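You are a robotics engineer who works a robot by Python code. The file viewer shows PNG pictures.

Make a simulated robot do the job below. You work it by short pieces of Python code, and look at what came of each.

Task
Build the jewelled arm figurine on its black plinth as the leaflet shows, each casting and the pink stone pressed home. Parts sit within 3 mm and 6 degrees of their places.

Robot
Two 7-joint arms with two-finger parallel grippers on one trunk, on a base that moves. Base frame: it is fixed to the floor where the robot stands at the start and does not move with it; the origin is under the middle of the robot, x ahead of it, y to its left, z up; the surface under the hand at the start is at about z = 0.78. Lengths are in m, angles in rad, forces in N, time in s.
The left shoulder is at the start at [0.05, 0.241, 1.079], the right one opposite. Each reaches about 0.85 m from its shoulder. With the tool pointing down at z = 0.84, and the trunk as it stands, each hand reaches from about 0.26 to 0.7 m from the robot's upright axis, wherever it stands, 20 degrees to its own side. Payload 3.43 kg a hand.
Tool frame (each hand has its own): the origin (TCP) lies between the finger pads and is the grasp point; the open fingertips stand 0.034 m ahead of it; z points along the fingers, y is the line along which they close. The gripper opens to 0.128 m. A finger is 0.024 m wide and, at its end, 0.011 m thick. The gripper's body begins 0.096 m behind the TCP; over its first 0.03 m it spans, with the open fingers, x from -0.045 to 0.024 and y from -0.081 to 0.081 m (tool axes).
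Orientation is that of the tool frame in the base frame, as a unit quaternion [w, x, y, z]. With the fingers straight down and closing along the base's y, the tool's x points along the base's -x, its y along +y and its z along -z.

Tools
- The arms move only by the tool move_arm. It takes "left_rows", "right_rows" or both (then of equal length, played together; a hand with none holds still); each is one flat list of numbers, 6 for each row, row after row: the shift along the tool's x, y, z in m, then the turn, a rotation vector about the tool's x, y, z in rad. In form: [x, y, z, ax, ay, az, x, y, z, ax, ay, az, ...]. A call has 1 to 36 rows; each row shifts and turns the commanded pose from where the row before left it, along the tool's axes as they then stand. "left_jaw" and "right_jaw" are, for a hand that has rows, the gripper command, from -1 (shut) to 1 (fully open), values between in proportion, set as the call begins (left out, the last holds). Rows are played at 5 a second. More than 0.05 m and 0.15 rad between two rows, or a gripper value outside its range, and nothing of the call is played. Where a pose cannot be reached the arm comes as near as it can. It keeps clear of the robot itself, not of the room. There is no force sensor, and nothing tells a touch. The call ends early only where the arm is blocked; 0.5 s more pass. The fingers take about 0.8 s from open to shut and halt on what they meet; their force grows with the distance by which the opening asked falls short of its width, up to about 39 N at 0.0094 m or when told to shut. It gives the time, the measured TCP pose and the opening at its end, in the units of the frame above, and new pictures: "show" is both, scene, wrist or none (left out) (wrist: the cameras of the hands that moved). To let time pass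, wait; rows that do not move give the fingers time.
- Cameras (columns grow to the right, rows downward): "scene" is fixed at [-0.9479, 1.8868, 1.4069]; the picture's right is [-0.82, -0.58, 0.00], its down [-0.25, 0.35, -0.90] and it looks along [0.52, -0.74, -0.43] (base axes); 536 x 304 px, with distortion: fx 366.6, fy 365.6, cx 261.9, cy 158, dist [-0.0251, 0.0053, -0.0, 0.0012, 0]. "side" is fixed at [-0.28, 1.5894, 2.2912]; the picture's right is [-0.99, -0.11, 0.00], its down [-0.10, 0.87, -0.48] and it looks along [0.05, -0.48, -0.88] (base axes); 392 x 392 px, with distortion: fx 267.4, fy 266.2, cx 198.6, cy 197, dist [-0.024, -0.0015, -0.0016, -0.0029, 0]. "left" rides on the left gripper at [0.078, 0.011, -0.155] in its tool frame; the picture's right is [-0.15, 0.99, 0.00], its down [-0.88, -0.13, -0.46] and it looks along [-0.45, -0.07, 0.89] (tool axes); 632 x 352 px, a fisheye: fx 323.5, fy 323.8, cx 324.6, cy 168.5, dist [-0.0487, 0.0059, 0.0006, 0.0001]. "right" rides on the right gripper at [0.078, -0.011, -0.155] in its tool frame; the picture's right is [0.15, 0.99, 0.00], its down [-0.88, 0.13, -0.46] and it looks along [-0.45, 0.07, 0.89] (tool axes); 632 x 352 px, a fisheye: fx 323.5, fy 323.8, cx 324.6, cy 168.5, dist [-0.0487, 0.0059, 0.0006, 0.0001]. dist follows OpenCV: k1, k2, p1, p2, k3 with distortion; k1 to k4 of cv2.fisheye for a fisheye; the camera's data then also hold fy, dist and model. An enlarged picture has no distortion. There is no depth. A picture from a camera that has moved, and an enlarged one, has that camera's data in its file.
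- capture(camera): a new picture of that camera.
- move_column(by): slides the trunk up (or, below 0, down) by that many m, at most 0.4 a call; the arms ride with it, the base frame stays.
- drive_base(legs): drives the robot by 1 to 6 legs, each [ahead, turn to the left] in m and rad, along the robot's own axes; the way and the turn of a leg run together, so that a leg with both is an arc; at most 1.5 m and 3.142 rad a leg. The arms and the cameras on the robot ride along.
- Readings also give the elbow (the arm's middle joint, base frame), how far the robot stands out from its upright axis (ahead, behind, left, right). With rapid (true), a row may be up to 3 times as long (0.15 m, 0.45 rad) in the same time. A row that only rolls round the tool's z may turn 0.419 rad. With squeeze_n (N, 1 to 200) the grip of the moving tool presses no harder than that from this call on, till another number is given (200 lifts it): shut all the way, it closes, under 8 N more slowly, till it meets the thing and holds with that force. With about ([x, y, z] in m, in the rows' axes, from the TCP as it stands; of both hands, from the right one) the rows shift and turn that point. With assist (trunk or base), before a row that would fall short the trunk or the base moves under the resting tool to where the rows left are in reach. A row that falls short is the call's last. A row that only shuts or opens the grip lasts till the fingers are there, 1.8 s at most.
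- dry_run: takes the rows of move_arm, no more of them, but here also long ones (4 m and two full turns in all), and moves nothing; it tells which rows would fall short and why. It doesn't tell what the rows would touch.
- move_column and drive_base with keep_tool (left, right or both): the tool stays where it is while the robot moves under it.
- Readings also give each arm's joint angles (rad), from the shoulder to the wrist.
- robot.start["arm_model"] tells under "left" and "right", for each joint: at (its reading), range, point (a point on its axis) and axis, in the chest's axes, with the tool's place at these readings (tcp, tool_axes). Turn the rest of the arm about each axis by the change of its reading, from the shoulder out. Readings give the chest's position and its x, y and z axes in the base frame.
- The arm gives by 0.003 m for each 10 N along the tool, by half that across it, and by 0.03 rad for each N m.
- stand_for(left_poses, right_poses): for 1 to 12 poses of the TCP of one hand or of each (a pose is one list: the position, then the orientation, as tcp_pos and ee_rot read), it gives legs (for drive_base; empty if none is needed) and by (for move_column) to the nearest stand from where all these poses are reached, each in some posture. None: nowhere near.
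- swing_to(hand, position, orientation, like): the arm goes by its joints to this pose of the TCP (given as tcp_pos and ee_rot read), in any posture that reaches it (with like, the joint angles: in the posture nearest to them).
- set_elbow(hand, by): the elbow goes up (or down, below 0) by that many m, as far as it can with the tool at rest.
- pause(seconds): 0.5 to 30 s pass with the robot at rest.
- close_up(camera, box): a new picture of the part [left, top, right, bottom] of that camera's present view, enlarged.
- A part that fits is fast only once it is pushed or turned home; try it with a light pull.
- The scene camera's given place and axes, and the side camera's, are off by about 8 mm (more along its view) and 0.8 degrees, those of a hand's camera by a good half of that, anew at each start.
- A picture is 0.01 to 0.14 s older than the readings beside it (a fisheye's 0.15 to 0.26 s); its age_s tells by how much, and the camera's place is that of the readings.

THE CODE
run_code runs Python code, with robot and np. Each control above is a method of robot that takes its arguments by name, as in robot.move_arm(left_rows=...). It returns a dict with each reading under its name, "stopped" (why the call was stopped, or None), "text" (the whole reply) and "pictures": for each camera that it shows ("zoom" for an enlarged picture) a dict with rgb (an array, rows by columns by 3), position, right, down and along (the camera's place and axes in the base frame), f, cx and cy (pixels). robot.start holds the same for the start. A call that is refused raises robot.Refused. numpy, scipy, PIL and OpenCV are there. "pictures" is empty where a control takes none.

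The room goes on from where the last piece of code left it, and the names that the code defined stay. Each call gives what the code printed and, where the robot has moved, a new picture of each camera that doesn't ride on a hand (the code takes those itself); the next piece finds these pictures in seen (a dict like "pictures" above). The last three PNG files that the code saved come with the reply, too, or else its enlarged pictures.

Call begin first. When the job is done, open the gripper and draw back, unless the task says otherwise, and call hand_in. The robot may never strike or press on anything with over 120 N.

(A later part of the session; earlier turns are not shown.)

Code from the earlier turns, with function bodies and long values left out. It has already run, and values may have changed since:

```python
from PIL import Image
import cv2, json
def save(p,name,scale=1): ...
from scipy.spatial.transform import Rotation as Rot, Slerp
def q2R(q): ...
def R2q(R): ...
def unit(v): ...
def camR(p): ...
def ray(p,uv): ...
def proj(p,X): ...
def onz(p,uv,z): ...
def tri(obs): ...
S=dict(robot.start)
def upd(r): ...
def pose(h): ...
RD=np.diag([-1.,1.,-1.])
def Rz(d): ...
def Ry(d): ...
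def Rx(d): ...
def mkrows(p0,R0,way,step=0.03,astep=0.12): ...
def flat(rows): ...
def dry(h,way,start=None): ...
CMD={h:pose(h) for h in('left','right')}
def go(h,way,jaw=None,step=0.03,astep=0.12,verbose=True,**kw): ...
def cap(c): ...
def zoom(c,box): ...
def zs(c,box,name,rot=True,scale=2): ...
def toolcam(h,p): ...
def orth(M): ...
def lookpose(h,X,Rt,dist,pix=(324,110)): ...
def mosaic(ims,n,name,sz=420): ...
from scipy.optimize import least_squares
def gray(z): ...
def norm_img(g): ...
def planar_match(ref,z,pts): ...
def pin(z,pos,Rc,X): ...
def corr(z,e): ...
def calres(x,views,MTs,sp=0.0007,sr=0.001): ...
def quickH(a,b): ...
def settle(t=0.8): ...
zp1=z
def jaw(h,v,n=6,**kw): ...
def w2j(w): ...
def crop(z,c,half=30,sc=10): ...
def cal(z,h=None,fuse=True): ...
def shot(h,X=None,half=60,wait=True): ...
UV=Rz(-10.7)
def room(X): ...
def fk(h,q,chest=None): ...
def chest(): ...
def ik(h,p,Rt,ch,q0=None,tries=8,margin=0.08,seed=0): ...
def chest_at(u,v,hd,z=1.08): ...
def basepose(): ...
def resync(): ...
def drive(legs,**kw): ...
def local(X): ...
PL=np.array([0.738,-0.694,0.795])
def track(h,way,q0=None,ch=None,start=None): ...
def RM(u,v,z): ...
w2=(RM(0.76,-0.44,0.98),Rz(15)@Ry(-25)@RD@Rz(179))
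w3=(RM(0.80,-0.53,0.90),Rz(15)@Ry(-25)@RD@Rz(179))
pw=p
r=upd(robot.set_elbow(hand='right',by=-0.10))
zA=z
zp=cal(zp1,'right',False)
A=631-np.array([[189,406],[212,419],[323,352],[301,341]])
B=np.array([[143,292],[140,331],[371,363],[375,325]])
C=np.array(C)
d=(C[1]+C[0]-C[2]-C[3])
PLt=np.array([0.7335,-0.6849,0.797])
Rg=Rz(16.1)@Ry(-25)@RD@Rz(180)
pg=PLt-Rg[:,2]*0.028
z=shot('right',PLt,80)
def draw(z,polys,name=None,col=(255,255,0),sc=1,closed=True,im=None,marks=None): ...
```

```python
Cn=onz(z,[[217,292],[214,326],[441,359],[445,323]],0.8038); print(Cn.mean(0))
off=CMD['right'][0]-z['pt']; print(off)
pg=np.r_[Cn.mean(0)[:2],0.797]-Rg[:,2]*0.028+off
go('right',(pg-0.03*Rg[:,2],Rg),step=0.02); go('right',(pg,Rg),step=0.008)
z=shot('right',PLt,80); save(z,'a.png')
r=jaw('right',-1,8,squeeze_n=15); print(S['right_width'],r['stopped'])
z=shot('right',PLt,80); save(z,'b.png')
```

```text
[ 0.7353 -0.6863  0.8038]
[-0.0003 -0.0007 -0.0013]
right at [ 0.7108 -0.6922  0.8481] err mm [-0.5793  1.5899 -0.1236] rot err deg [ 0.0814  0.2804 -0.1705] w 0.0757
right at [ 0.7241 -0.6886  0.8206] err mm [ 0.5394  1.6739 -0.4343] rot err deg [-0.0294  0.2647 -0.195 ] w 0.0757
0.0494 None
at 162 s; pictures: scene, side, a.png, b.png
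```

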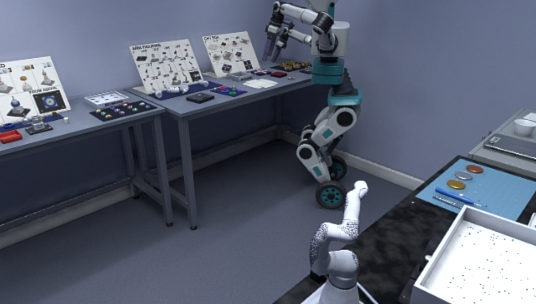

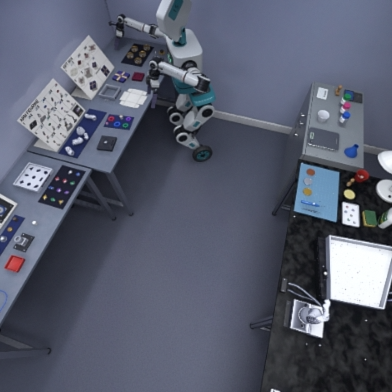

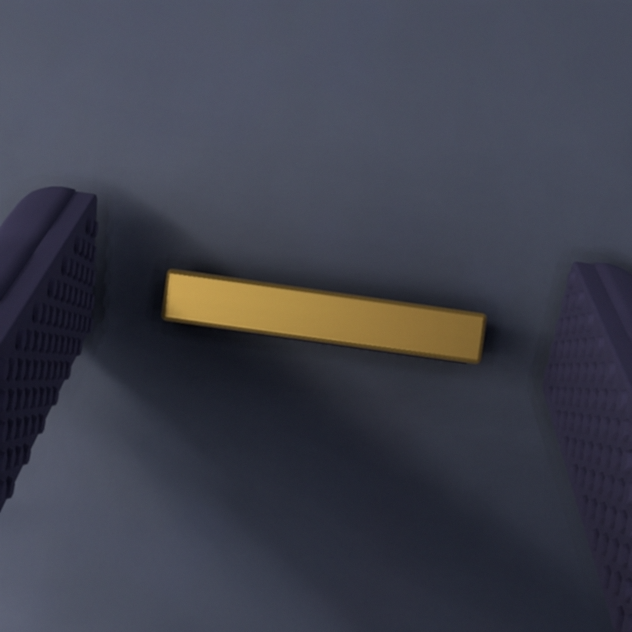

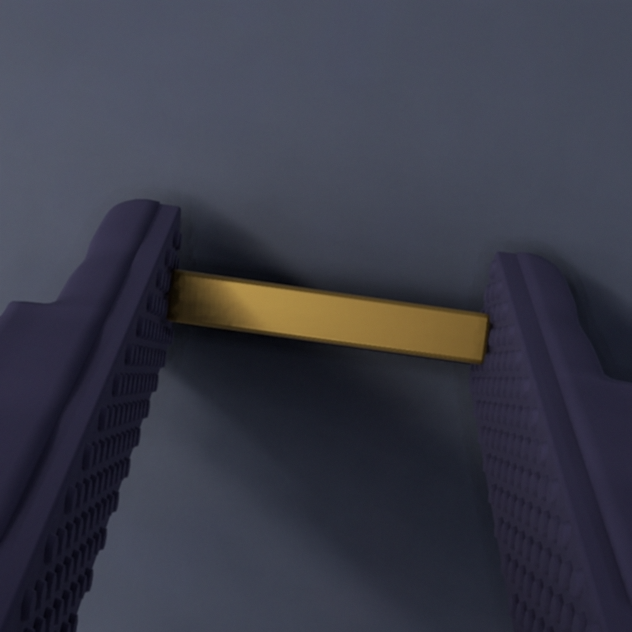

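```python
PLATE_GRIP=(z['pt'].copy(),z['Rt'].copy())
go('right',(pg+[0,0,0.05],Rg),step=0.012)
way=[(RM(0.78,-0.45,0.96),Rg),(RM(0.62,-0.25,1.0),Rz(25)@Ry(-25)@RD@Rz(180)),(RM(0.50,-0.10,1.0),Rz(35)@Ry(-25)@RD@Rz(180))]
print(dry('right',way))
for w_ in way:
    go('right',w_); print(room(S['right_elbow']),S['right_joint angles'])
z=shot('right',CMD['right'][0]+CMD['right'][1][:,2]*0.028,80); save(z,'b.png'); print(S['stands out'])
```

```text
right at [ 0.7224 -0.6878  0.8722] err mm [-1.1606  2.4739  1.1657] rot err deg [-0.0294  0.2647 -0.195 ] w 0.0494
every row is in reach
right at [ 0.6799 -0.5857  0.9582] err mm [-2.988   1.2957 -1.8   ] rot err deg [ 0.1038 -0.0555 -0.07  ] w 0.0224
[ 0.4615 -0.5832  1.0016] [0.784, 1.127, -0.07, 1.4, -2.094, 1.773, -0.023]
right at [ 0.5617 -0.362   1.0018] err mm [-1.1033 -1.2335  1.8   ] rot err deg [ 0.2603 -0.0254  0.0184] w 0.0
[ 0.4853 -0.5516  1.0489] [1.225, 1.089, -0.677, 1.984, -1.803, 1.843, 0.682]
right at [ 0.4729 -0.1919  1.0006] err mm [ 0.1603 -0.8054  0.6   ] rot err deg [ 0.0842 -0.0441  0.1727] w 0.0
[ 0.5202 -0.4351  1.0976] [1.6, 0.717, -1.147, 2.047, -1.744, 1.754, 1.058]
[0.49, 0.28, 0.591, 0.5]
at 171 s; pictures: scene, side, b.png
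```

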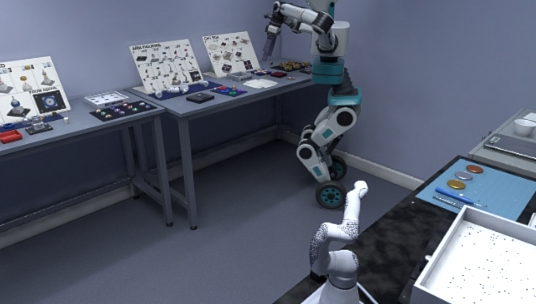

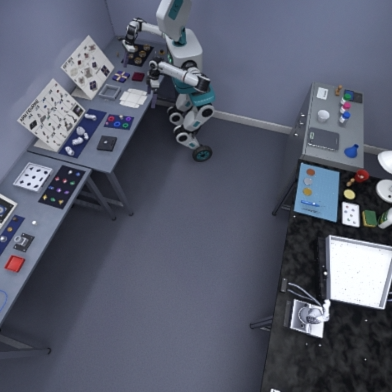

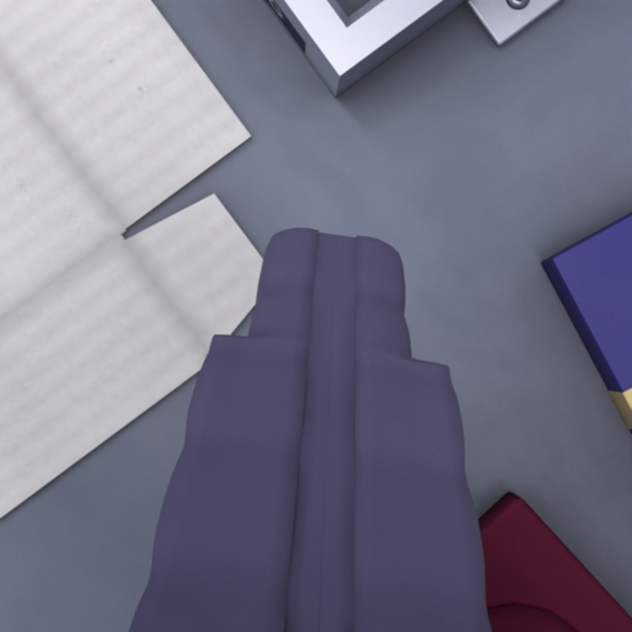

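```python
z=zoom('side',[105,20,175,90]); save(z,'a.png',2); zs_=z
z=zoom('scene',[245,50,305,85]); save(z,'b.png',2)
```

```text
at 171 s; pictures: a.png, b.png
```

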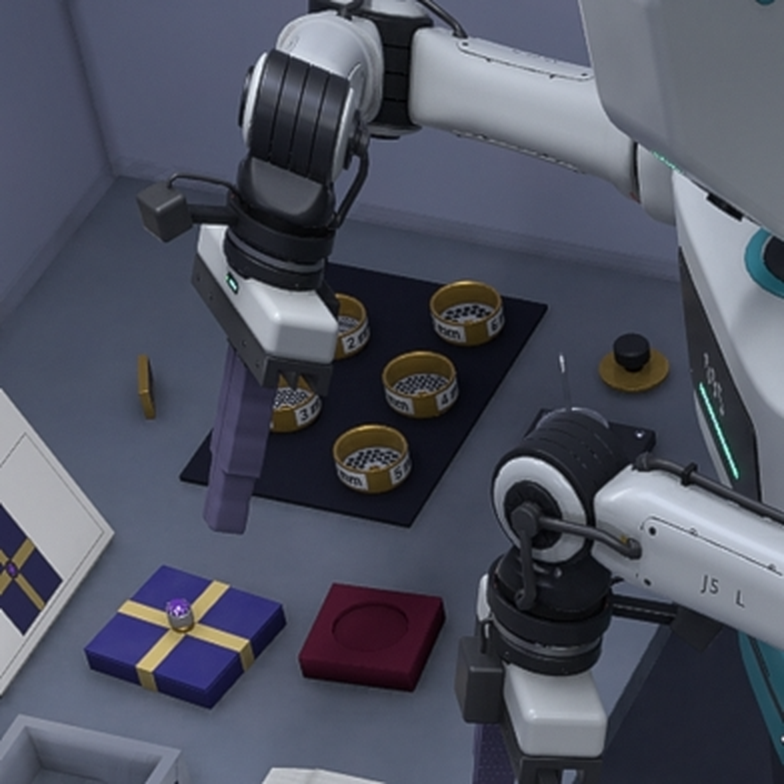

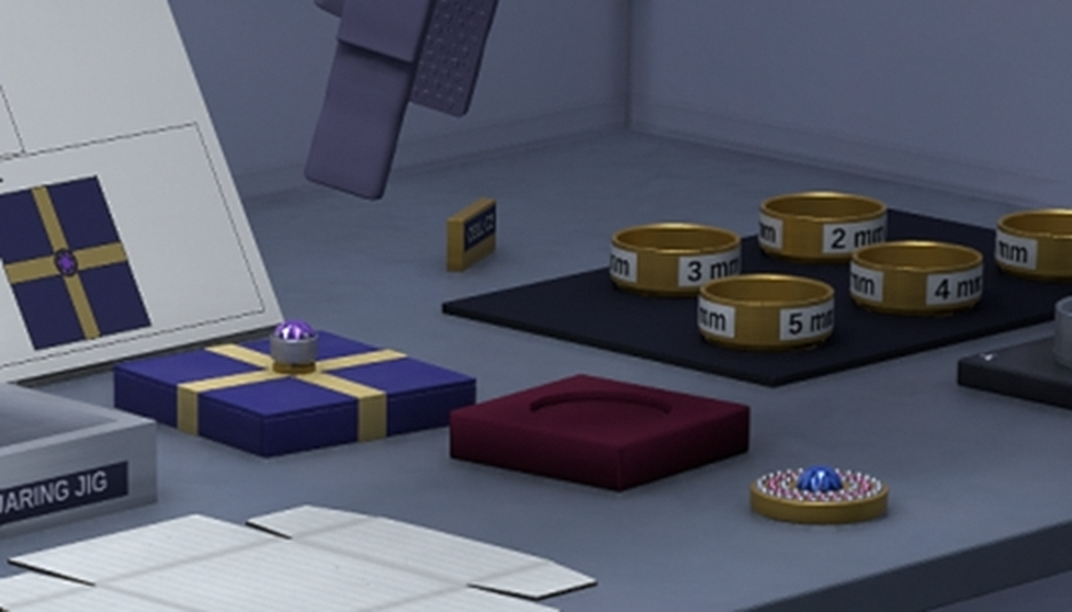

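```python
PL=onz(zs_,[[147/2,385/2]],0.795)[0]; print(PL,room(PL))
go('right',(RM(0.66,-0.36,0.97),Rz(10)@Ry(-35)@RD@Rz(180)),jaw=1)
zB=shot('right',PL,60); print(room(S['right_elbow']))
go('right',(RM(0.76,-0.45,0.92),Rz(15)@Ry(-25)@RD@Rz(180)))
zA=shot('right',PL,70); print(room(S['right_elbow']))
mosaic([zB['rgb'],zA['rgb']],2,'a.png',632)
```

```text
[ 0.7097 -0.6127  0.795 ] [ 0.8111 -0.4703  0.795 ]
right at [ 0.5795 -0.4773  0.9692] err mm [-2.1845 -1.0194 -0.8   ] rot err deg [0.0415 0.172  0.1284] w 0.1279
[ 0.3933 -0.6655  1.0922]
right at [ 0.6632 -0.5829  0.9205] err mm [-0.0357  0.3824  0.5   ] rot err deg [0.2822 0.1049 0.1316] w 0.1279
[ 0.4162 -0.6482  1.0794]
at 177 s; pictures: scene, side, a.png
```

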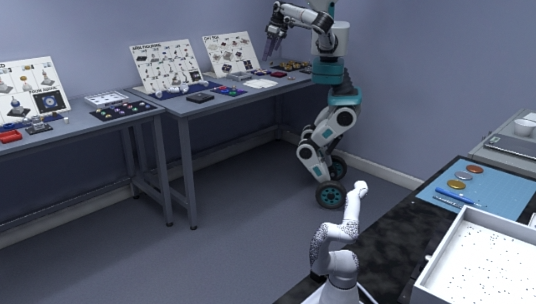

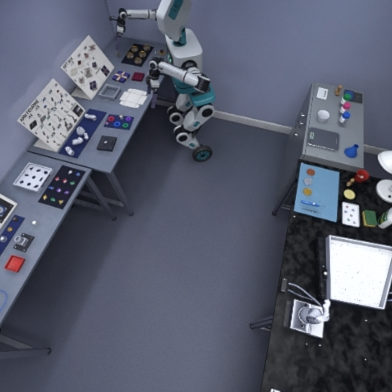

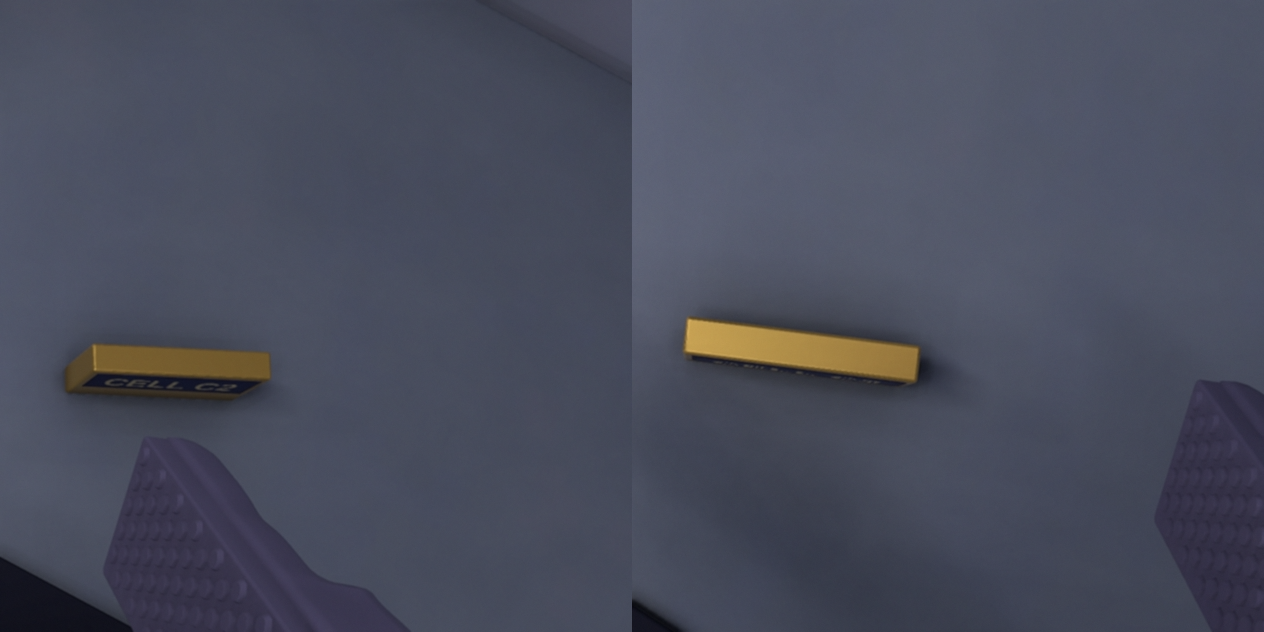

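```python
r=upd(robot.set_elbow(hand='right',by=-0.08)); print(room(S['right_elbow']))
Cn=onz(zA,np.array([[688,318],[684,352],[917,382],[920,347]])-[632,0],0.8038); d=Cn[0]+Cn[1]-Cn[2]-Cn[3]; yaw=np.degrees(np.arctan2(d[1],d[0]))-90
print(Cn.mean(0),yaw,np.linalg.norm(d)/2, onz(zB,[[94,345],[93,374],[270,380],[270,352]],0.8038).mean(0))
PLt=np.r_[Cn.mean(0)[:2],0.7945]; Rg=Rz(yaw)@Ry(-22)@RD@Rz(180)
pg=PLt-Rg[:,2]*0.027+(CMD['right'][0]-zA['pt'])*0.6
go('right',(pg-0.05*Rg[:,2],Rg),jaw=w2j(0.075)); go('right',(pg,Rg),step=0.01)
r=jaw('right',-1,8,squeeze_n=35); print(S['right_width'],r['stopped'])
z0=shot('right',PLt,80)
go('right',(pg+[0,0,0.012],Rg),step=0.004)
z1=shot('right',PLt+[0,0,0.012],80); settle(5); z2=shot('right',PLt+[0,0,0.012],80); print(S['right_width'])
mosaic([z0['rgb'],z1['rgb'],z2['rgb']],3,'a.png',420)
```

```text
[ 0.4286 -0.6198  1.0095]
[ 0.6944 -0.588   0.8038] 15.694393993725228 0.04922403412234502 [ 0.6924 -0.5866  0.8038]
right at [ 0.6631 -0.5948  0.867 ] err mm [-3.5481  1.2811  0.932 ] rot err deg [ 0.1906 -0.0943  0.2662] w 0.1076
right at [ 0.6822 -0.5897  0.8203] err mm [-2.4801  1.3145  0.5912] rot err deg [-0.0163  0.2398 -0.1178] w 0.0756
0.0491 None
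right at [ 0.684  -0.5896  0.8322] err mm [-0.6801  1.4145  0.4912] rot err deg [-0.0163  0.2398 -0.1178] w 0.0491
0.0491
at 192 s; pictures: scene, side, a.png
```

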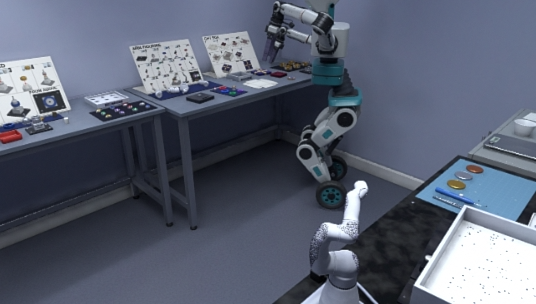

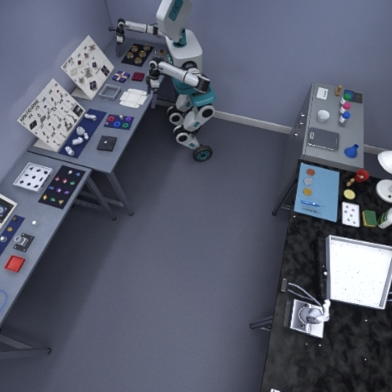

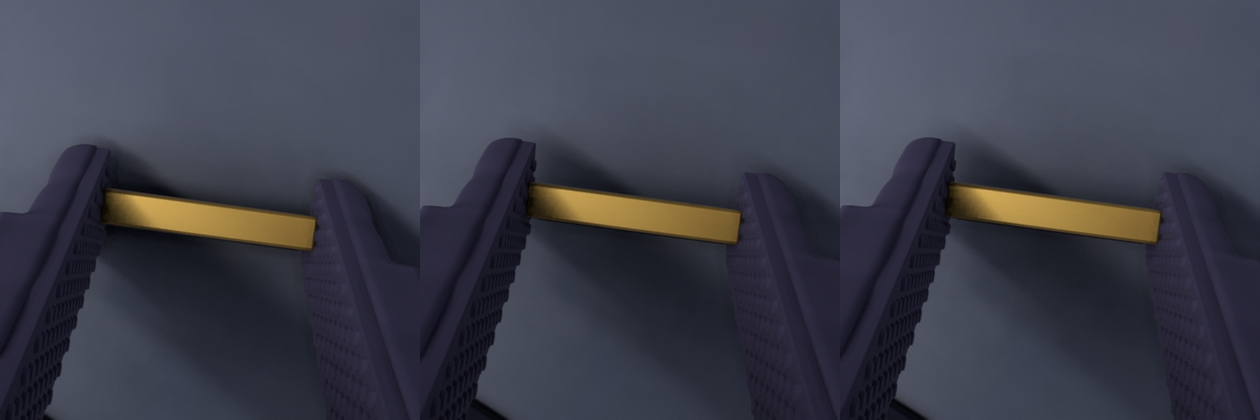

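```python
PLATE_GRIP=(z0['pt'].copy(),z0['Rt'].copy())
def mkrows(p0,R0,way,step=0.03,astep=0.12,ease=False):
    rows=[];p,Rc=p0.copy(),R0.copy()
    for (p1,R1) in way:
        p1=np.asarray(p1,float)
        rv=Rot.from_matrix(Rc.T@R1).as_rotvec()
        n=max(1,int(np.ceil(max(np.linalg.norm(p1-p)/step,np.linalg.norm(rv)/astep))))
        wts=np.ones(n)
        if ease and n>=2: wts=np.r_[0.15,0.4,0.7,np.ones(max(n-2,0)),0.7,0.4,0.15]
        wts=wts/wts.sum(); D=p1-p
        for a in wts:
            rows.append(list(Rc.T@(D*a))+list(rv*a)); Rc=Rc@Rot.from_rotvec(rv*a).as_matrix(); p=p+D*a
    return rows
def go(h,way,jaw=None,step=0.03,astep=0.12,verbose=True,ease=True,**kw):
    if isinstance(way,tuple): way=[way]
    p0,R0=CMD[h]
    rows=mkrows(p0,R0,way,step,astep,ease)
    for i in range(0,len(rows),36):
        a={h+'_rows':flat(rows[i:i+36])}
        if jaw is not None: a[h+'_jaw']=jaw
        r=upd(robot.move_arm(**a,**kw))
        if r['stopped']:
            print('STOPPED',r['stopped']); CMD[h]=pose(h); raise RuntimeError(r['stopped'])
    CMD[h]=(np.asarray(way[-1][0],float),way[-1][1])
    p,Rm=pose(h)
    if verbose: print(h,'at',p,'err mm',np.round((p-CMD[h][0])*1000,1),'rot',np.round(np.degrees(Rot.from_matrix(Rm@CMD[h][1].T).as_rotvec()),2),'w',S[h+'_width'])
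    return r
def carry(h,way,step=0.015,astep=0.07):
    w0=S[h+'_width']
    for w_ in (way if isinstance(way,list) else [way]):
        go(h,w_,step=step,astep=astep)
        if abs(S[h+'_width']-w0)>0.002: raise RuntimeError('grip changed')
way=[(pg+[0,0,0.06],Rg),(RM(0.68,-0.30,0.90),Rz(25)@Ry(-22)@RD@Rz(180)),(RM(0.48,-0.10,0.92),Rz(35)@Ry(-22)@RD@Rz(180))]
print(dry('right',way))
for w_ in way:
    carry('right',w_); print(room(S['right_elbow']))
z=shot('right',CMD['right'][0]+CMD['right'][1][:,2]*0.028,80); save(z,'b.png'); print(S['stands out'])
```

```text
every row is in reach
right at [ 0.6837 -0.5895  0.8812] err mm [-1.   1.5  1.5] rot [-0.02  0.24 -0.12] w 0.0491
[ 0.446  -0.598   0.9859]
right at [ 0.6111 -0.4203  0.9003] err mm [-1.4  0.7  0.3] rot [ 0.18  0.32 -0.24] w 0.0491
[ 0.4599 -0.5686  0.9742]
right at [ 0.4523 -0.1866  0.921 ] err mm [-0.8  0.8  1. ] rot [-0.23  0.16  0.08] w 0.0491
[ 0.5187 -0.4242  1.0377]
[0.477, 0.28, 0.591, 0.492]
at 204 s; pictures: scene, side, b.png
```

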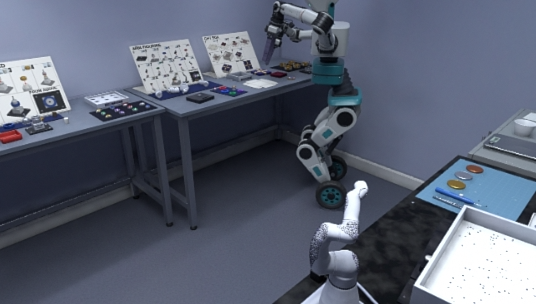

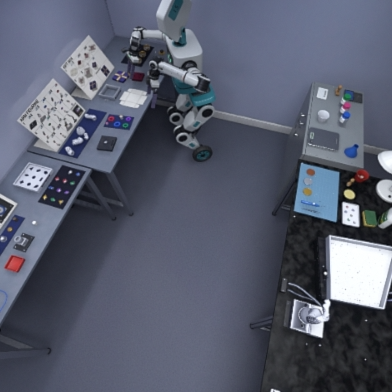

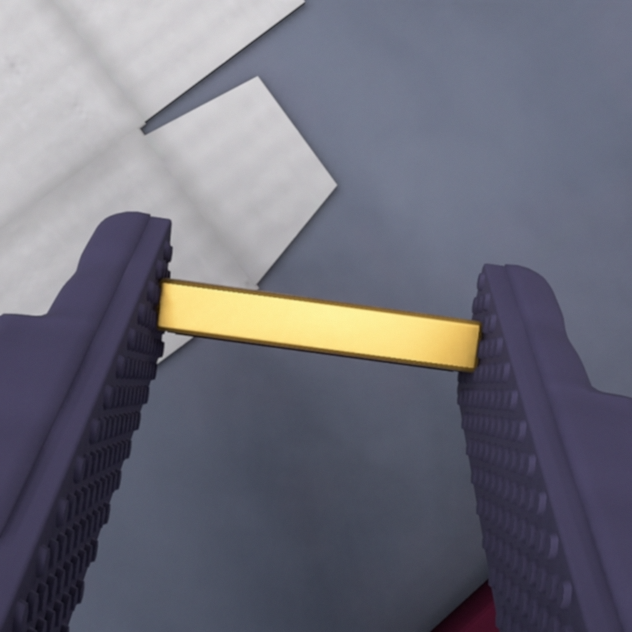

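```python
carry('right',(CMD['right'][0]+[-0.02,0,0.03],CMD['right'][1]))
(u0,v0),hd=basepose(); tgt=np.array([0.02,0.25]); d=tgt-[u0,v0]; a=np.degrees(np.arctan2(d[1],d[0]))
r=drive([[0,a-hd],[np.linalg.norm(d),0],[0,-a]]); print(S['right_width'])
```

```text
right at [ 0.432  -0.1868  0.9531] err mm [-1.1  0.6  3.1] rot [-0.09  0.08  0.09] w 0.0491
stopped: None base (array([0.0158, 0.2485]), np.float64(-1.363943430890055)) [0.458, 0.28, 0.591, 0.492]
0.0491
at 216 s; pictures: scene, side
```

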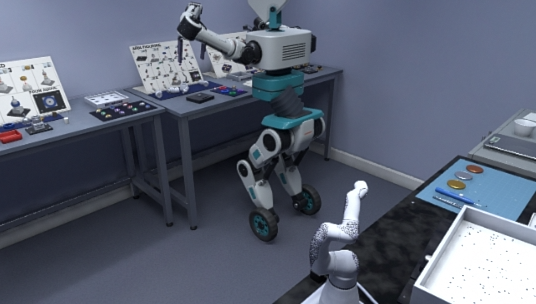

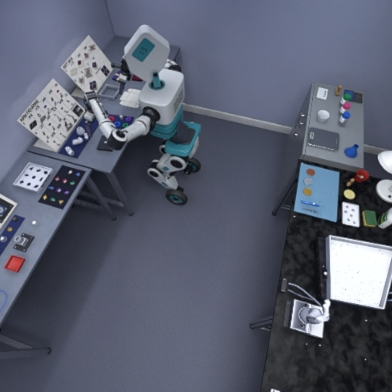

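```python
print(room(CMD['right'][0]),room(CMD['left'][0]))
Rp=Rz(-1.4)@Ry(-22)@RD@Rz(180)
carry('right',(RM(0.50,0.14,0.94),Rp))
p=shot('right')
def rect(u,v,du,dv,z): return np.array([RM(u-du,v-dv,z),RM(u+du,v-dv,z),RM(u+du,v+dv,z),RM(u-du,v+dv,z)])
draw(p,[rect(0.55,0.14,0.012,0.05,0.78)],'a.png',sc=2);
```

```text
[0.4412 0.117  0.9524] [0.3825 0.5725 1.0486]
right at [0.5178 0.0445 0.9405] err mm [ 0.5 -0.2  0.5] rot [ 0.01 -0.26  0.12] w 0.0491
at 219 s; pictures: scene, side, a.png
```

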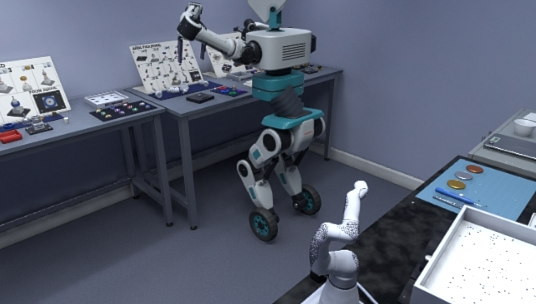

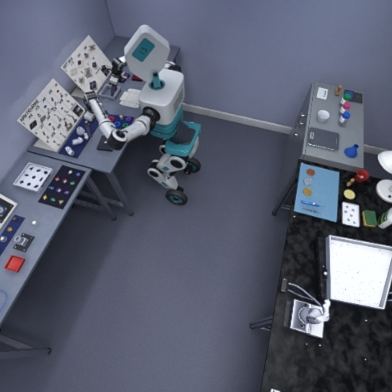

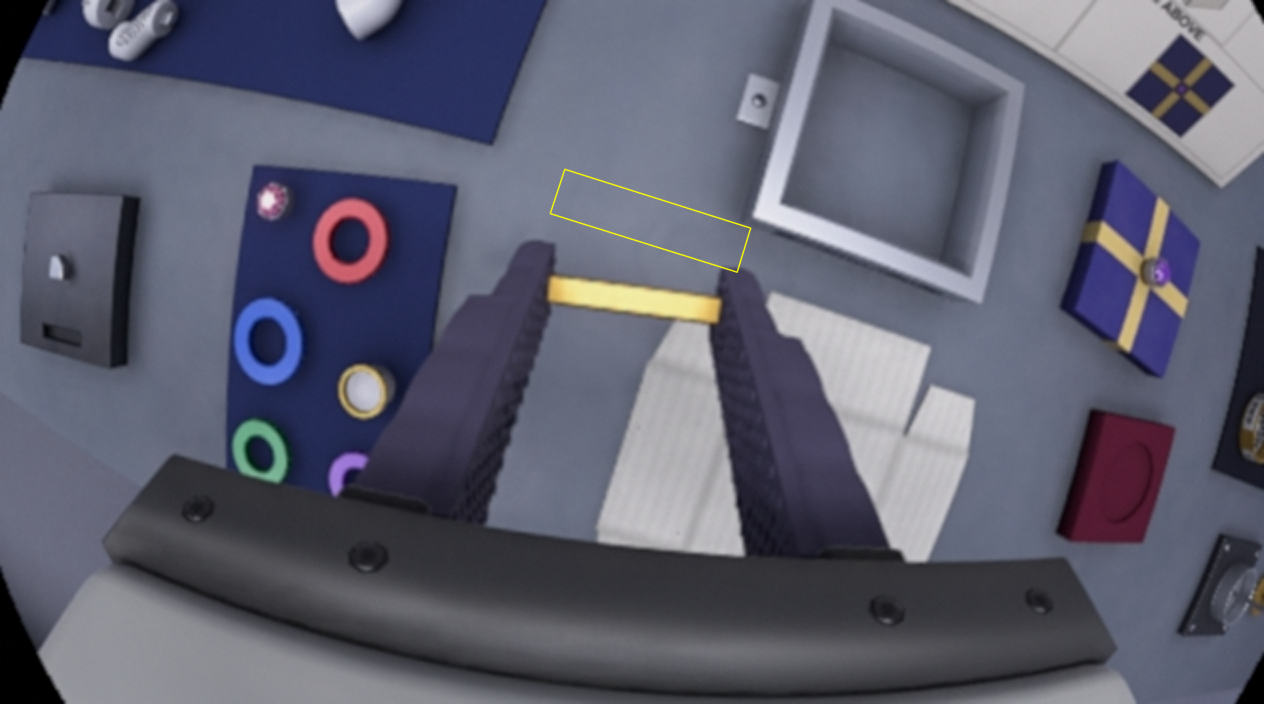

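```python
print(PLATE_GRIP[0])
PP=RM(0.545,0.165,0.7945); pg=PP-Rp[:,2]*0.027
carry('right',(pg+[0,0,0.02],Rp))
z=shot('right'); dz=z['pt'][2]-CMD['right'][0][2]; print(dz)
pg[2]=PLATE_GRIP[0][2]-dz*0.7-0.0008
go('right',(pg,Rp),step=0.004)
jaw('right',w2j(0.07),7); print(S['right_width'])
go('right',(pg-Rp[:,2]*0.06+[0,0,0.02],Rp),step=0.015)
z=shot('right',PP,80); save(z,'a.png')
jaw('right',1,1,squeeze_n=200)
```

```text
[ 0.6828 -0.5899  0.8203]
right at [0.5558 0.0608 0.8408] err mm [-0.2 -0.4  1.3] rot [-0.01 -0.26  0.23] w 0.0491
0.0002675710461111924
right at [0.5554 0.0596 0.8191] err mm [-0.6 -1.6 -0.2] rot [-0.01 -0.26  0.23] w 0.0491
0.07
right at [0.5323 0.0608 0.8967] err mm [-1.3 -0.9  1.7] rot [-0.08 -0.26 -0.02] w 0.07
at 231 s; pictures: scene, side, a.png
```

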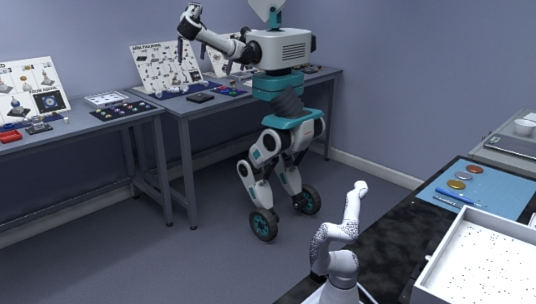

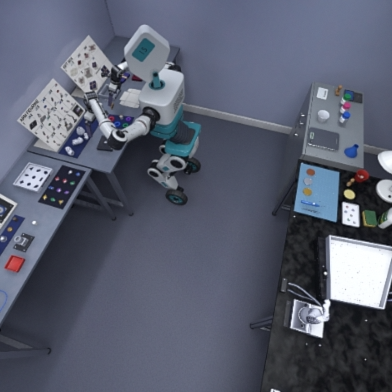

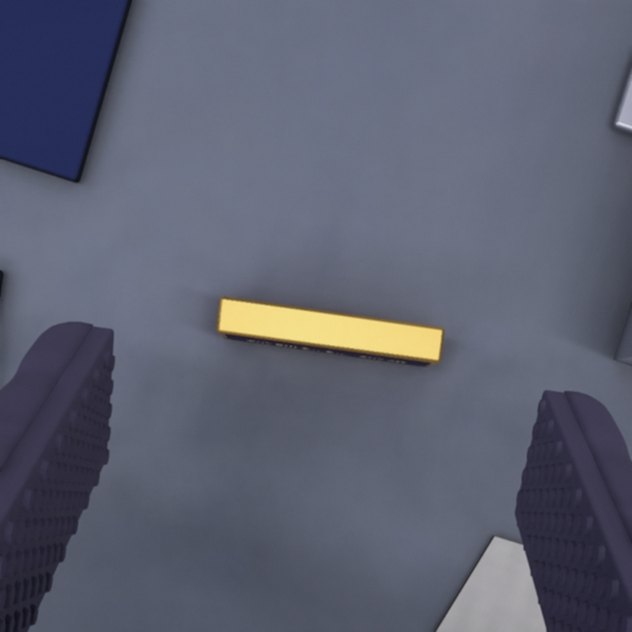

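```python
go('right',(RM(0.42,0.02,1.02),Rp))
def plane_view(z,O,ex,ey,half,res,gamma=1.0,grid=None):
    # picture right = ex, picture up = ey
    n=int(round(2*half/res)); s=(np.arange(n)-(n-1)/2)*res
    X=np.asarray(O)[None,None]+s[None,:,None]*np.asarray(ex)[None,None]-s[:,None,None]*np.asarray(ey)[None,None]
    u=proj(z,X.reshape(-1,3)).reshape(n,n,2).astype(np.float32)
    a=cv2.remap(z['rgb'],u[...,0],u[...,1],cv2.INTER_CUBIC)
    if gamma!=1: a=(255*(a/255.)**gamma).astype(np.uint8)
    if grid:
        for g in np.arange(-int(half/grid),int(half/grid)+1):
            for k in np.arange(-int(half/grid),int(half/grid)+1):
                c=(int(round((n-1)/2+g*grid/res)),int(round((n-1)/2+k*grid/res)))
                cv2.drawMarker(a,c,(255,60,60) if (g or k) else (0,255,0),cv2.MARKER_CROSS,4 if (g or k) else 10,1)
    return a
EX,EY,EZ=np.eye(3)
def top(z,O,half,res,**k): return plane_view(z,O,-EY,EX,half,res,**k)
def hcat(ims,name): 
    H=max(i.shape[0] for i in ims); Image.fromarray(np.concatenate([np.pad(i,((0,H-i.shape[0]),(0,0),(0,0))) for i in ims],1)).save(name)
def safe(h,way):
    t=dry(h,way if isinstance(way,list) else [way],CMD[h]); ok='every row' in t
    if not ok: print(t[:260])
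    return ok
PC=np.array([0.506,0.42,0.803])
V=[]
for Rt,dist,pix in [(Ry(20)@RD,0.28,(324,110)),(Ry(-10)@RD,0.28,(324,110)),(Ry(0)@RD@Rz(90),0.28,(324,110)),(Ry(0)@RD@Rz(-90),0.28,(324,110))]:
    w=lookpose('left',PC,Rt,dist,pix); print(w[0])
    if not safe('left',w): continue
    go('left',w); V.append((shot('left',PC,95),shot('left',PC,40,wait=False)))
mosaic([v[0]['rgb'] for v in V]+[v[1]['rgb'] for v in V],len(V),'a.png',420)
```

```text
right at [ 0.4166 -0.0595  1.0198] err mm [ 0.2 -1.2 -0.2] rot [-0.01 -0.37  0.23] w 0.1279
[0.5425 0.4209 0.9101]
left at [0.543  0.4196 0.9085] err mm [ 0.5 -1.3 -1.6] rot [-0.21 -0.08  0.15] w 0.1276
[0.484  0.4209 0.914 ]
left at [0.4834 0.4219 0.9151] err mm [-0.6  1.   1.1] rot [-0.01 -0.1   0.11] w 0.1276
[0.5069 0.4224 0.9161]
left at [0.5066 0.423  0.9165] err mm [-0.3  0.6  0.4] rot [-0.08  0.08  0.08] w 0.1276
[0.5051 0.4176 0.9161]
left at [0.5057 0.4183 0.9152] err mm [ 0.6  0.7 -0.9] rot [0.08 0.08 0.16] w 0.1276
at 251 s; pictures: scene, side, a.png
```

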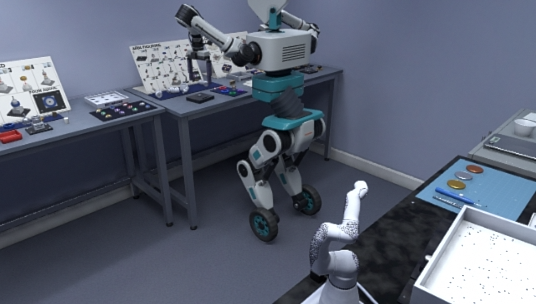

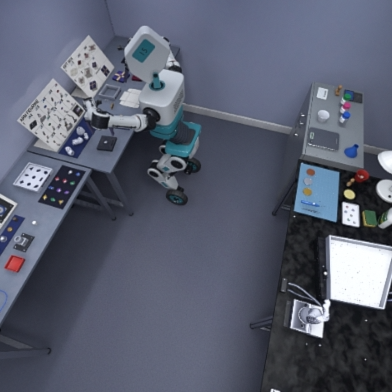

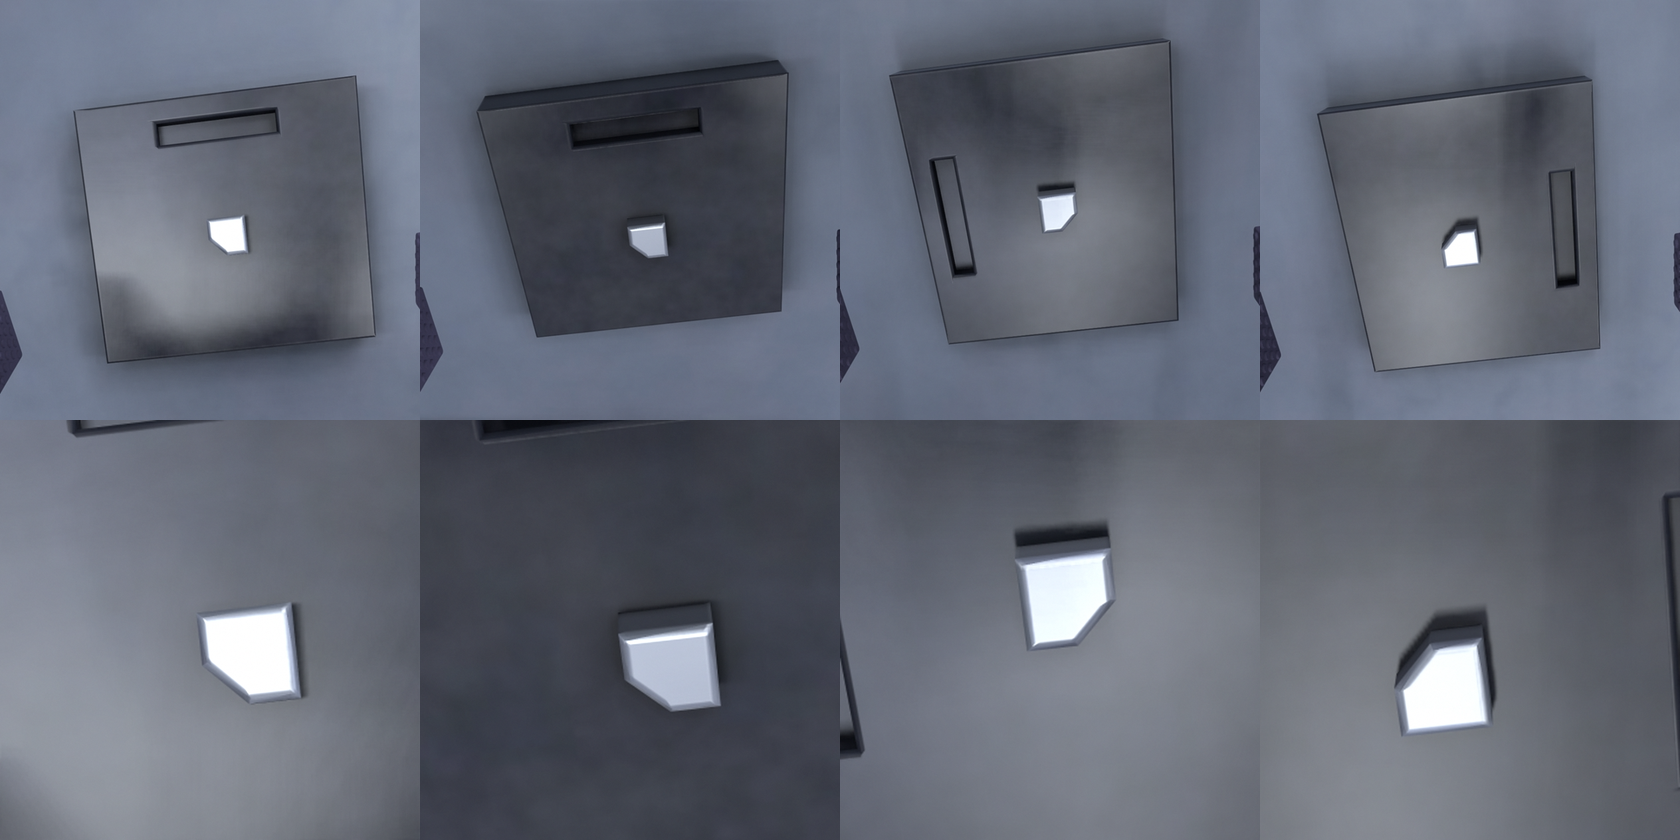

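```python
from scipy.ndimage import map_coordinates, gaussian_filter
def shifted(z,d):
    q=dict(z); q['position']=z['position']+d; return q
def fimg(z):
    if '_f' not in z: z['_f']=gaussian_filter((z['rgb'].astype(np.float32)/255)**0.7*255,(0.9,0.9,0))
    return z['_f']
def seg(A,B,n=12,m=0.08):
    t=np.linspace(m,1-m,n)[:,None]; A=np.asarray(A,float);B=np.asarray(B,float)
    return np.c_[A+(B-A)*t,np.tile(unit(B-A),(n,1))]
def poly(P,n=12,m=0.08,which=None):
    return np.concatenate([seg(P[i],P[(i+1)%len(P)],n,m) for i in (which if which is not None else range(len(P)))])
def circ(c,Rm,r,a0=0,a1=360,n=48):
    a=np.radians(np.linspace(a0,a1,n,endpoint=False)+(a1-a0)/n/2)
    return np.c_[np.asarray(c)+r*(np.cos(a)[:,None]*Rm[:,0]+np.sin(a)[:,None]*Rm[:,1]),-np.sin(a)[:,None]*Rm[:,0]+np.cos(a)[:,None]*Rm[:,1]]
def find_edges(z,PT,rng,pol=0,thr=1.0):
    u=proj(z,PT[:,:3]); t=proj(z,PT[:,:3]+1e-4*PT[:,3:6])-u; t/=np.linalg.norm(t,axis=1,keepdims=True)+1e-12
    nrm=np.c_[-t[:,1],t[:,0]]; s=np.arange(-rng-1,rng+1.01,0.25); F=fimg(z); prof=0
    for o in(-1.5,0,1.5):
        Q=u[:,None]+s[None,:,None]*nrm[:,None]+o*t[:,None]
        prof=prof+np.stack([map_coordinates(F[...,c],[Q[...,1],Q[...,0]],order=1,mode='nearest') for c in range(3)],-1)/3
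    g=(prof[:,8:]-prof[:,:-8])/2; s=s[4:-4]
    G=np.linalg.norm(g,axis=2)/1.73
    if np.any(pol): 
        pl=np.broadcast_to(pol,(len(u),))[:,None]; G=np.where((pl==0)|(g.mean(2)*pl>0),G,0)
    k=(G*(1-0.3*(s/rng)**2)).argmax(1); gm=G[np.arange(len(k)),k]
    ok=(gm>thr)&(k>0)&(k<len(s)-1)&(u.min(1)>3)&(u[:,0]<F.shape[1]-4)&(u[:,1]<F.shape[0]-4)
    return u+s[k][:,None]*nrm,nrm,ok
def edge_fit(views,model,x0,scales,rngs=(10,5,3,2),sp=0.0005,prior=None,groups=None,verbose=True,thr=1.0):
    x=np.array(x0,float); nx=len(x); groups=groups if groups is not None else list(range(len(views))); ng=max(groups)+1
    y=np.r_[x,np.zeros(3*ng if sp else 0)]
    def vw(y,i): return shifted(views[i],y[nx+3*groups[i]:nx+3*groups[i]+3]) if sp else views[i]
    for z in views: fimg(z)
    for rng in rngs:
        E=[]
        for i in range(len(views)):
            PT=model(y[:nx],i); E.append(find_edges(vw(y,i),PT,rng,PT[:,6] if PT.shape[1]>6 else 0,thr))
        def res(y):
            r=[(((proj(vw(y,i),model(y[:nx],i)[:,:3])-E[i][0])*E[i][1]).sum(1))[E[i][2]] for i in range(len(views))]
            if sp: r.append(y[nx:]/sp*0.7)
            if prior is not None: r.append(prior(y[:nx]))
            return np.concatenate(r)
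        s=least_squares(res,y,x_scale=np.r_[scales,np.full(len(y)-nx,0.001)],loss='soft_l1',f_scale=0.7,max_nfev=40); y=s.x
    if verbose: print('fit',y[:nx],'med px %.2f'%np.median(np.abs(s.fun)),'n',len(s.fun),'shift mm',np.round(y[nx:]*1000,1))
    return y[:nx],[vw(y,i) for i in range(len(views))]
def dots(z,PT,sc=1,col=(255,255,0),im=None,gamma=1):
    a=im if im is not None else cv2.resize((255*(z['rgb']/255.)**gamma).astype(np.uint8),None,fx=sc,fy=sc,interpolation=cv2.INTER_CUBIC)
    for u in (proj(z,PT[:,:3])+0.5)*sc-0.5:
        if np.all(np.abs(u)<5000): cv2.circle(a,(int(u[0]*16),int(u[1]*16)),14,col,-1,cv2.LINE_AA,4)
    return a
k=632/420
cs=[[(75,112),(356,76),(375,336),(108,362)],[(58,111),(368,73),(361,311),(118,337)],[(110,344),(50,76),(330,42),(338,320)],[(331,81),(340,348),(115,371),(58,114)]]
Cn=[]
for j in range(4):
    X,e=tri([(V[i][0],np.array(cs[i][j])*k) for i in range(4)]); Cn.append(X); print(X,e)
def plinth_rect(x): return np.array([x[0],x[1],x[2]])+np.array([[-x[4],-x[5],0],[-x[4],x[5],0],[x[4],x[5],0],[x[4],-x[5],0]])@Rz(x[3]).T
Cn=np.array(Cn)
xp,VV=edge_fit([v[0] for v in V],lambda x,i:poly(plinth_rect(x),25),[*Cn.mean(0),-1.4,0.055,0.059],[1e-3]*3+[1,1e-3,1e-3],rngs=(8,4,3))
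V=[(VV[i],shifted(V[i][1],VV[i]['position']-V[i][0]['position'])) for i in range(4)]
hcat([top(V[i][1],[xp[0],xp[1],zz],0.02,0.0001,grid=0.005) for i,zz in((0,xp[2]+0.008),(1,xp[2]),(2,xp[2]),(3,xp[2]))],'a.png')
Image.fromarray(top(V[0][0],xp[:3],0.07,0.0002,grid=0.01)).save('b.png')
```

```text
[0.4499 0.3686 0.7989] [0.55, 0.54, 0.63, 1.47]
[0.4527 0.4877 0.7993] [0.62, 0.27, 0.82, 1.15]
[0.5617 0.4845 0.8   ] [0.76, 0.27, 0.95, 1.12]
[0.5585 0.3659 0.8   ] [0.99, 0.36, 0.93, 1.41]
fit [ 0.5051  0.4267  0.7999 -1.4805  0.0546  0.0593] med px 0.42 n 412 shift mm [ 0.1  0.2 -0.4  0.   0.6 -1.9  0.5 -0.7  0.9 -1.7 -0.1  0.5]
at 251 s; pictures: a.png, b.png
```

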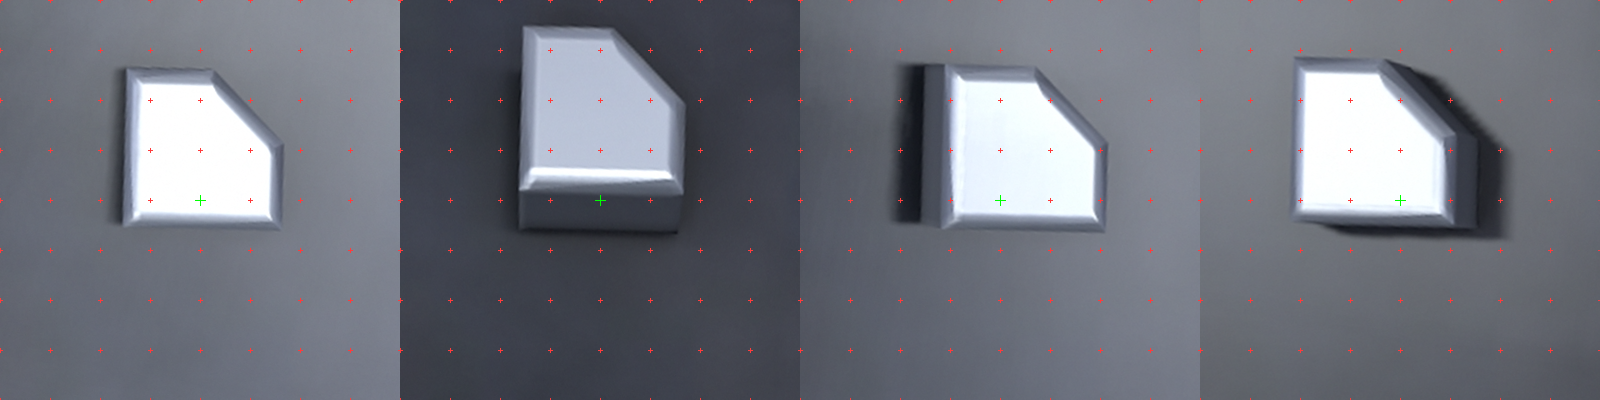

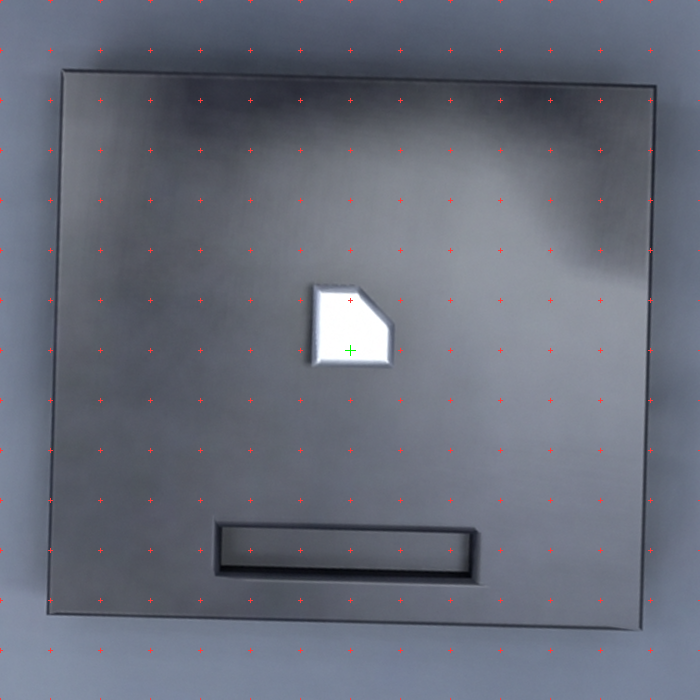

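```python
XP=xp.copy(); V_PL=V
OBJ={'base':RM(0.645,0.463,0.81),'c4':RM(0.625,0.56,0.80),'c10':RM(0.583,0.497,0.795),'c6':RM(0.63,0.66,0.80),'c8':RM(0.65,0.316,0.80)}
SV={k:[] for k in OBJ}
def zat(p,X,half):
    h=p['h']; u=proj(p,X)[0]; u=np.clip(u,[half,half],[632-half,352-half])
    z=cal(zoom(h,[u[0]-half,u[1]-half,u[0]+half,u[1]+half]),h); z['position']=p['position'].copy(); z['pt']=p['pt']; return z
T=RM(0.62,0.52,0.80)
for Rt,dist,pix in [(UV@Ry(-5)@RD@Rz(-90),0.31,(324,110)),(UV@Ry(-15)@RD,0.30,(324,110)),(UV@Ry(-5)@RD@Rz(90),0.31,(324,110)),(UV@Ry(-12)@RD@Rz(175),0.30,(324,110))]:
    w=lookpose('left',T,Rt,dist,pix); print(room(w[0]))
    if not safe('left',w): continue
    go('left',w); p=shot('left')
    for k_ in('base','c4','c10'): SV[k_].append(zat(p,OBJ[k_],55))
mosaic([z['rgb'] for k_ in('base','c4','c10') for z in SV[k_]],len(SV['base']),'a.png',400)
```

```text
[0.6054 0.5091 0.9411]
left at [0.6893 0.3884 0.9417] err mm [-0.1  0.6  0.6] rot [0.14 0.1  0.23] w 0.1276
[0.578  0.5218 0.9256]
left at [0.6634 0.4053 0.9276] err mm [-1.4 -0.1  2. ] rot [0.14 0.09 0.06] w 0.1276
[0.6099 0.5309 0.9415]
left at [0.6976 0.4087 0.9404] err mm [-0.3  0.3 -1.1] rot [-0.    0.12 -0.1 ] w 0.1276
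[0.6005 0.5189 0.931 ]
left at [0.6854 0.3984 0.93  ] err mm [-1.  0. -1.] rot [-0.23 -0.04  0.26] w 0.1276
at 269 s; pictures: scene, side, a.png
```

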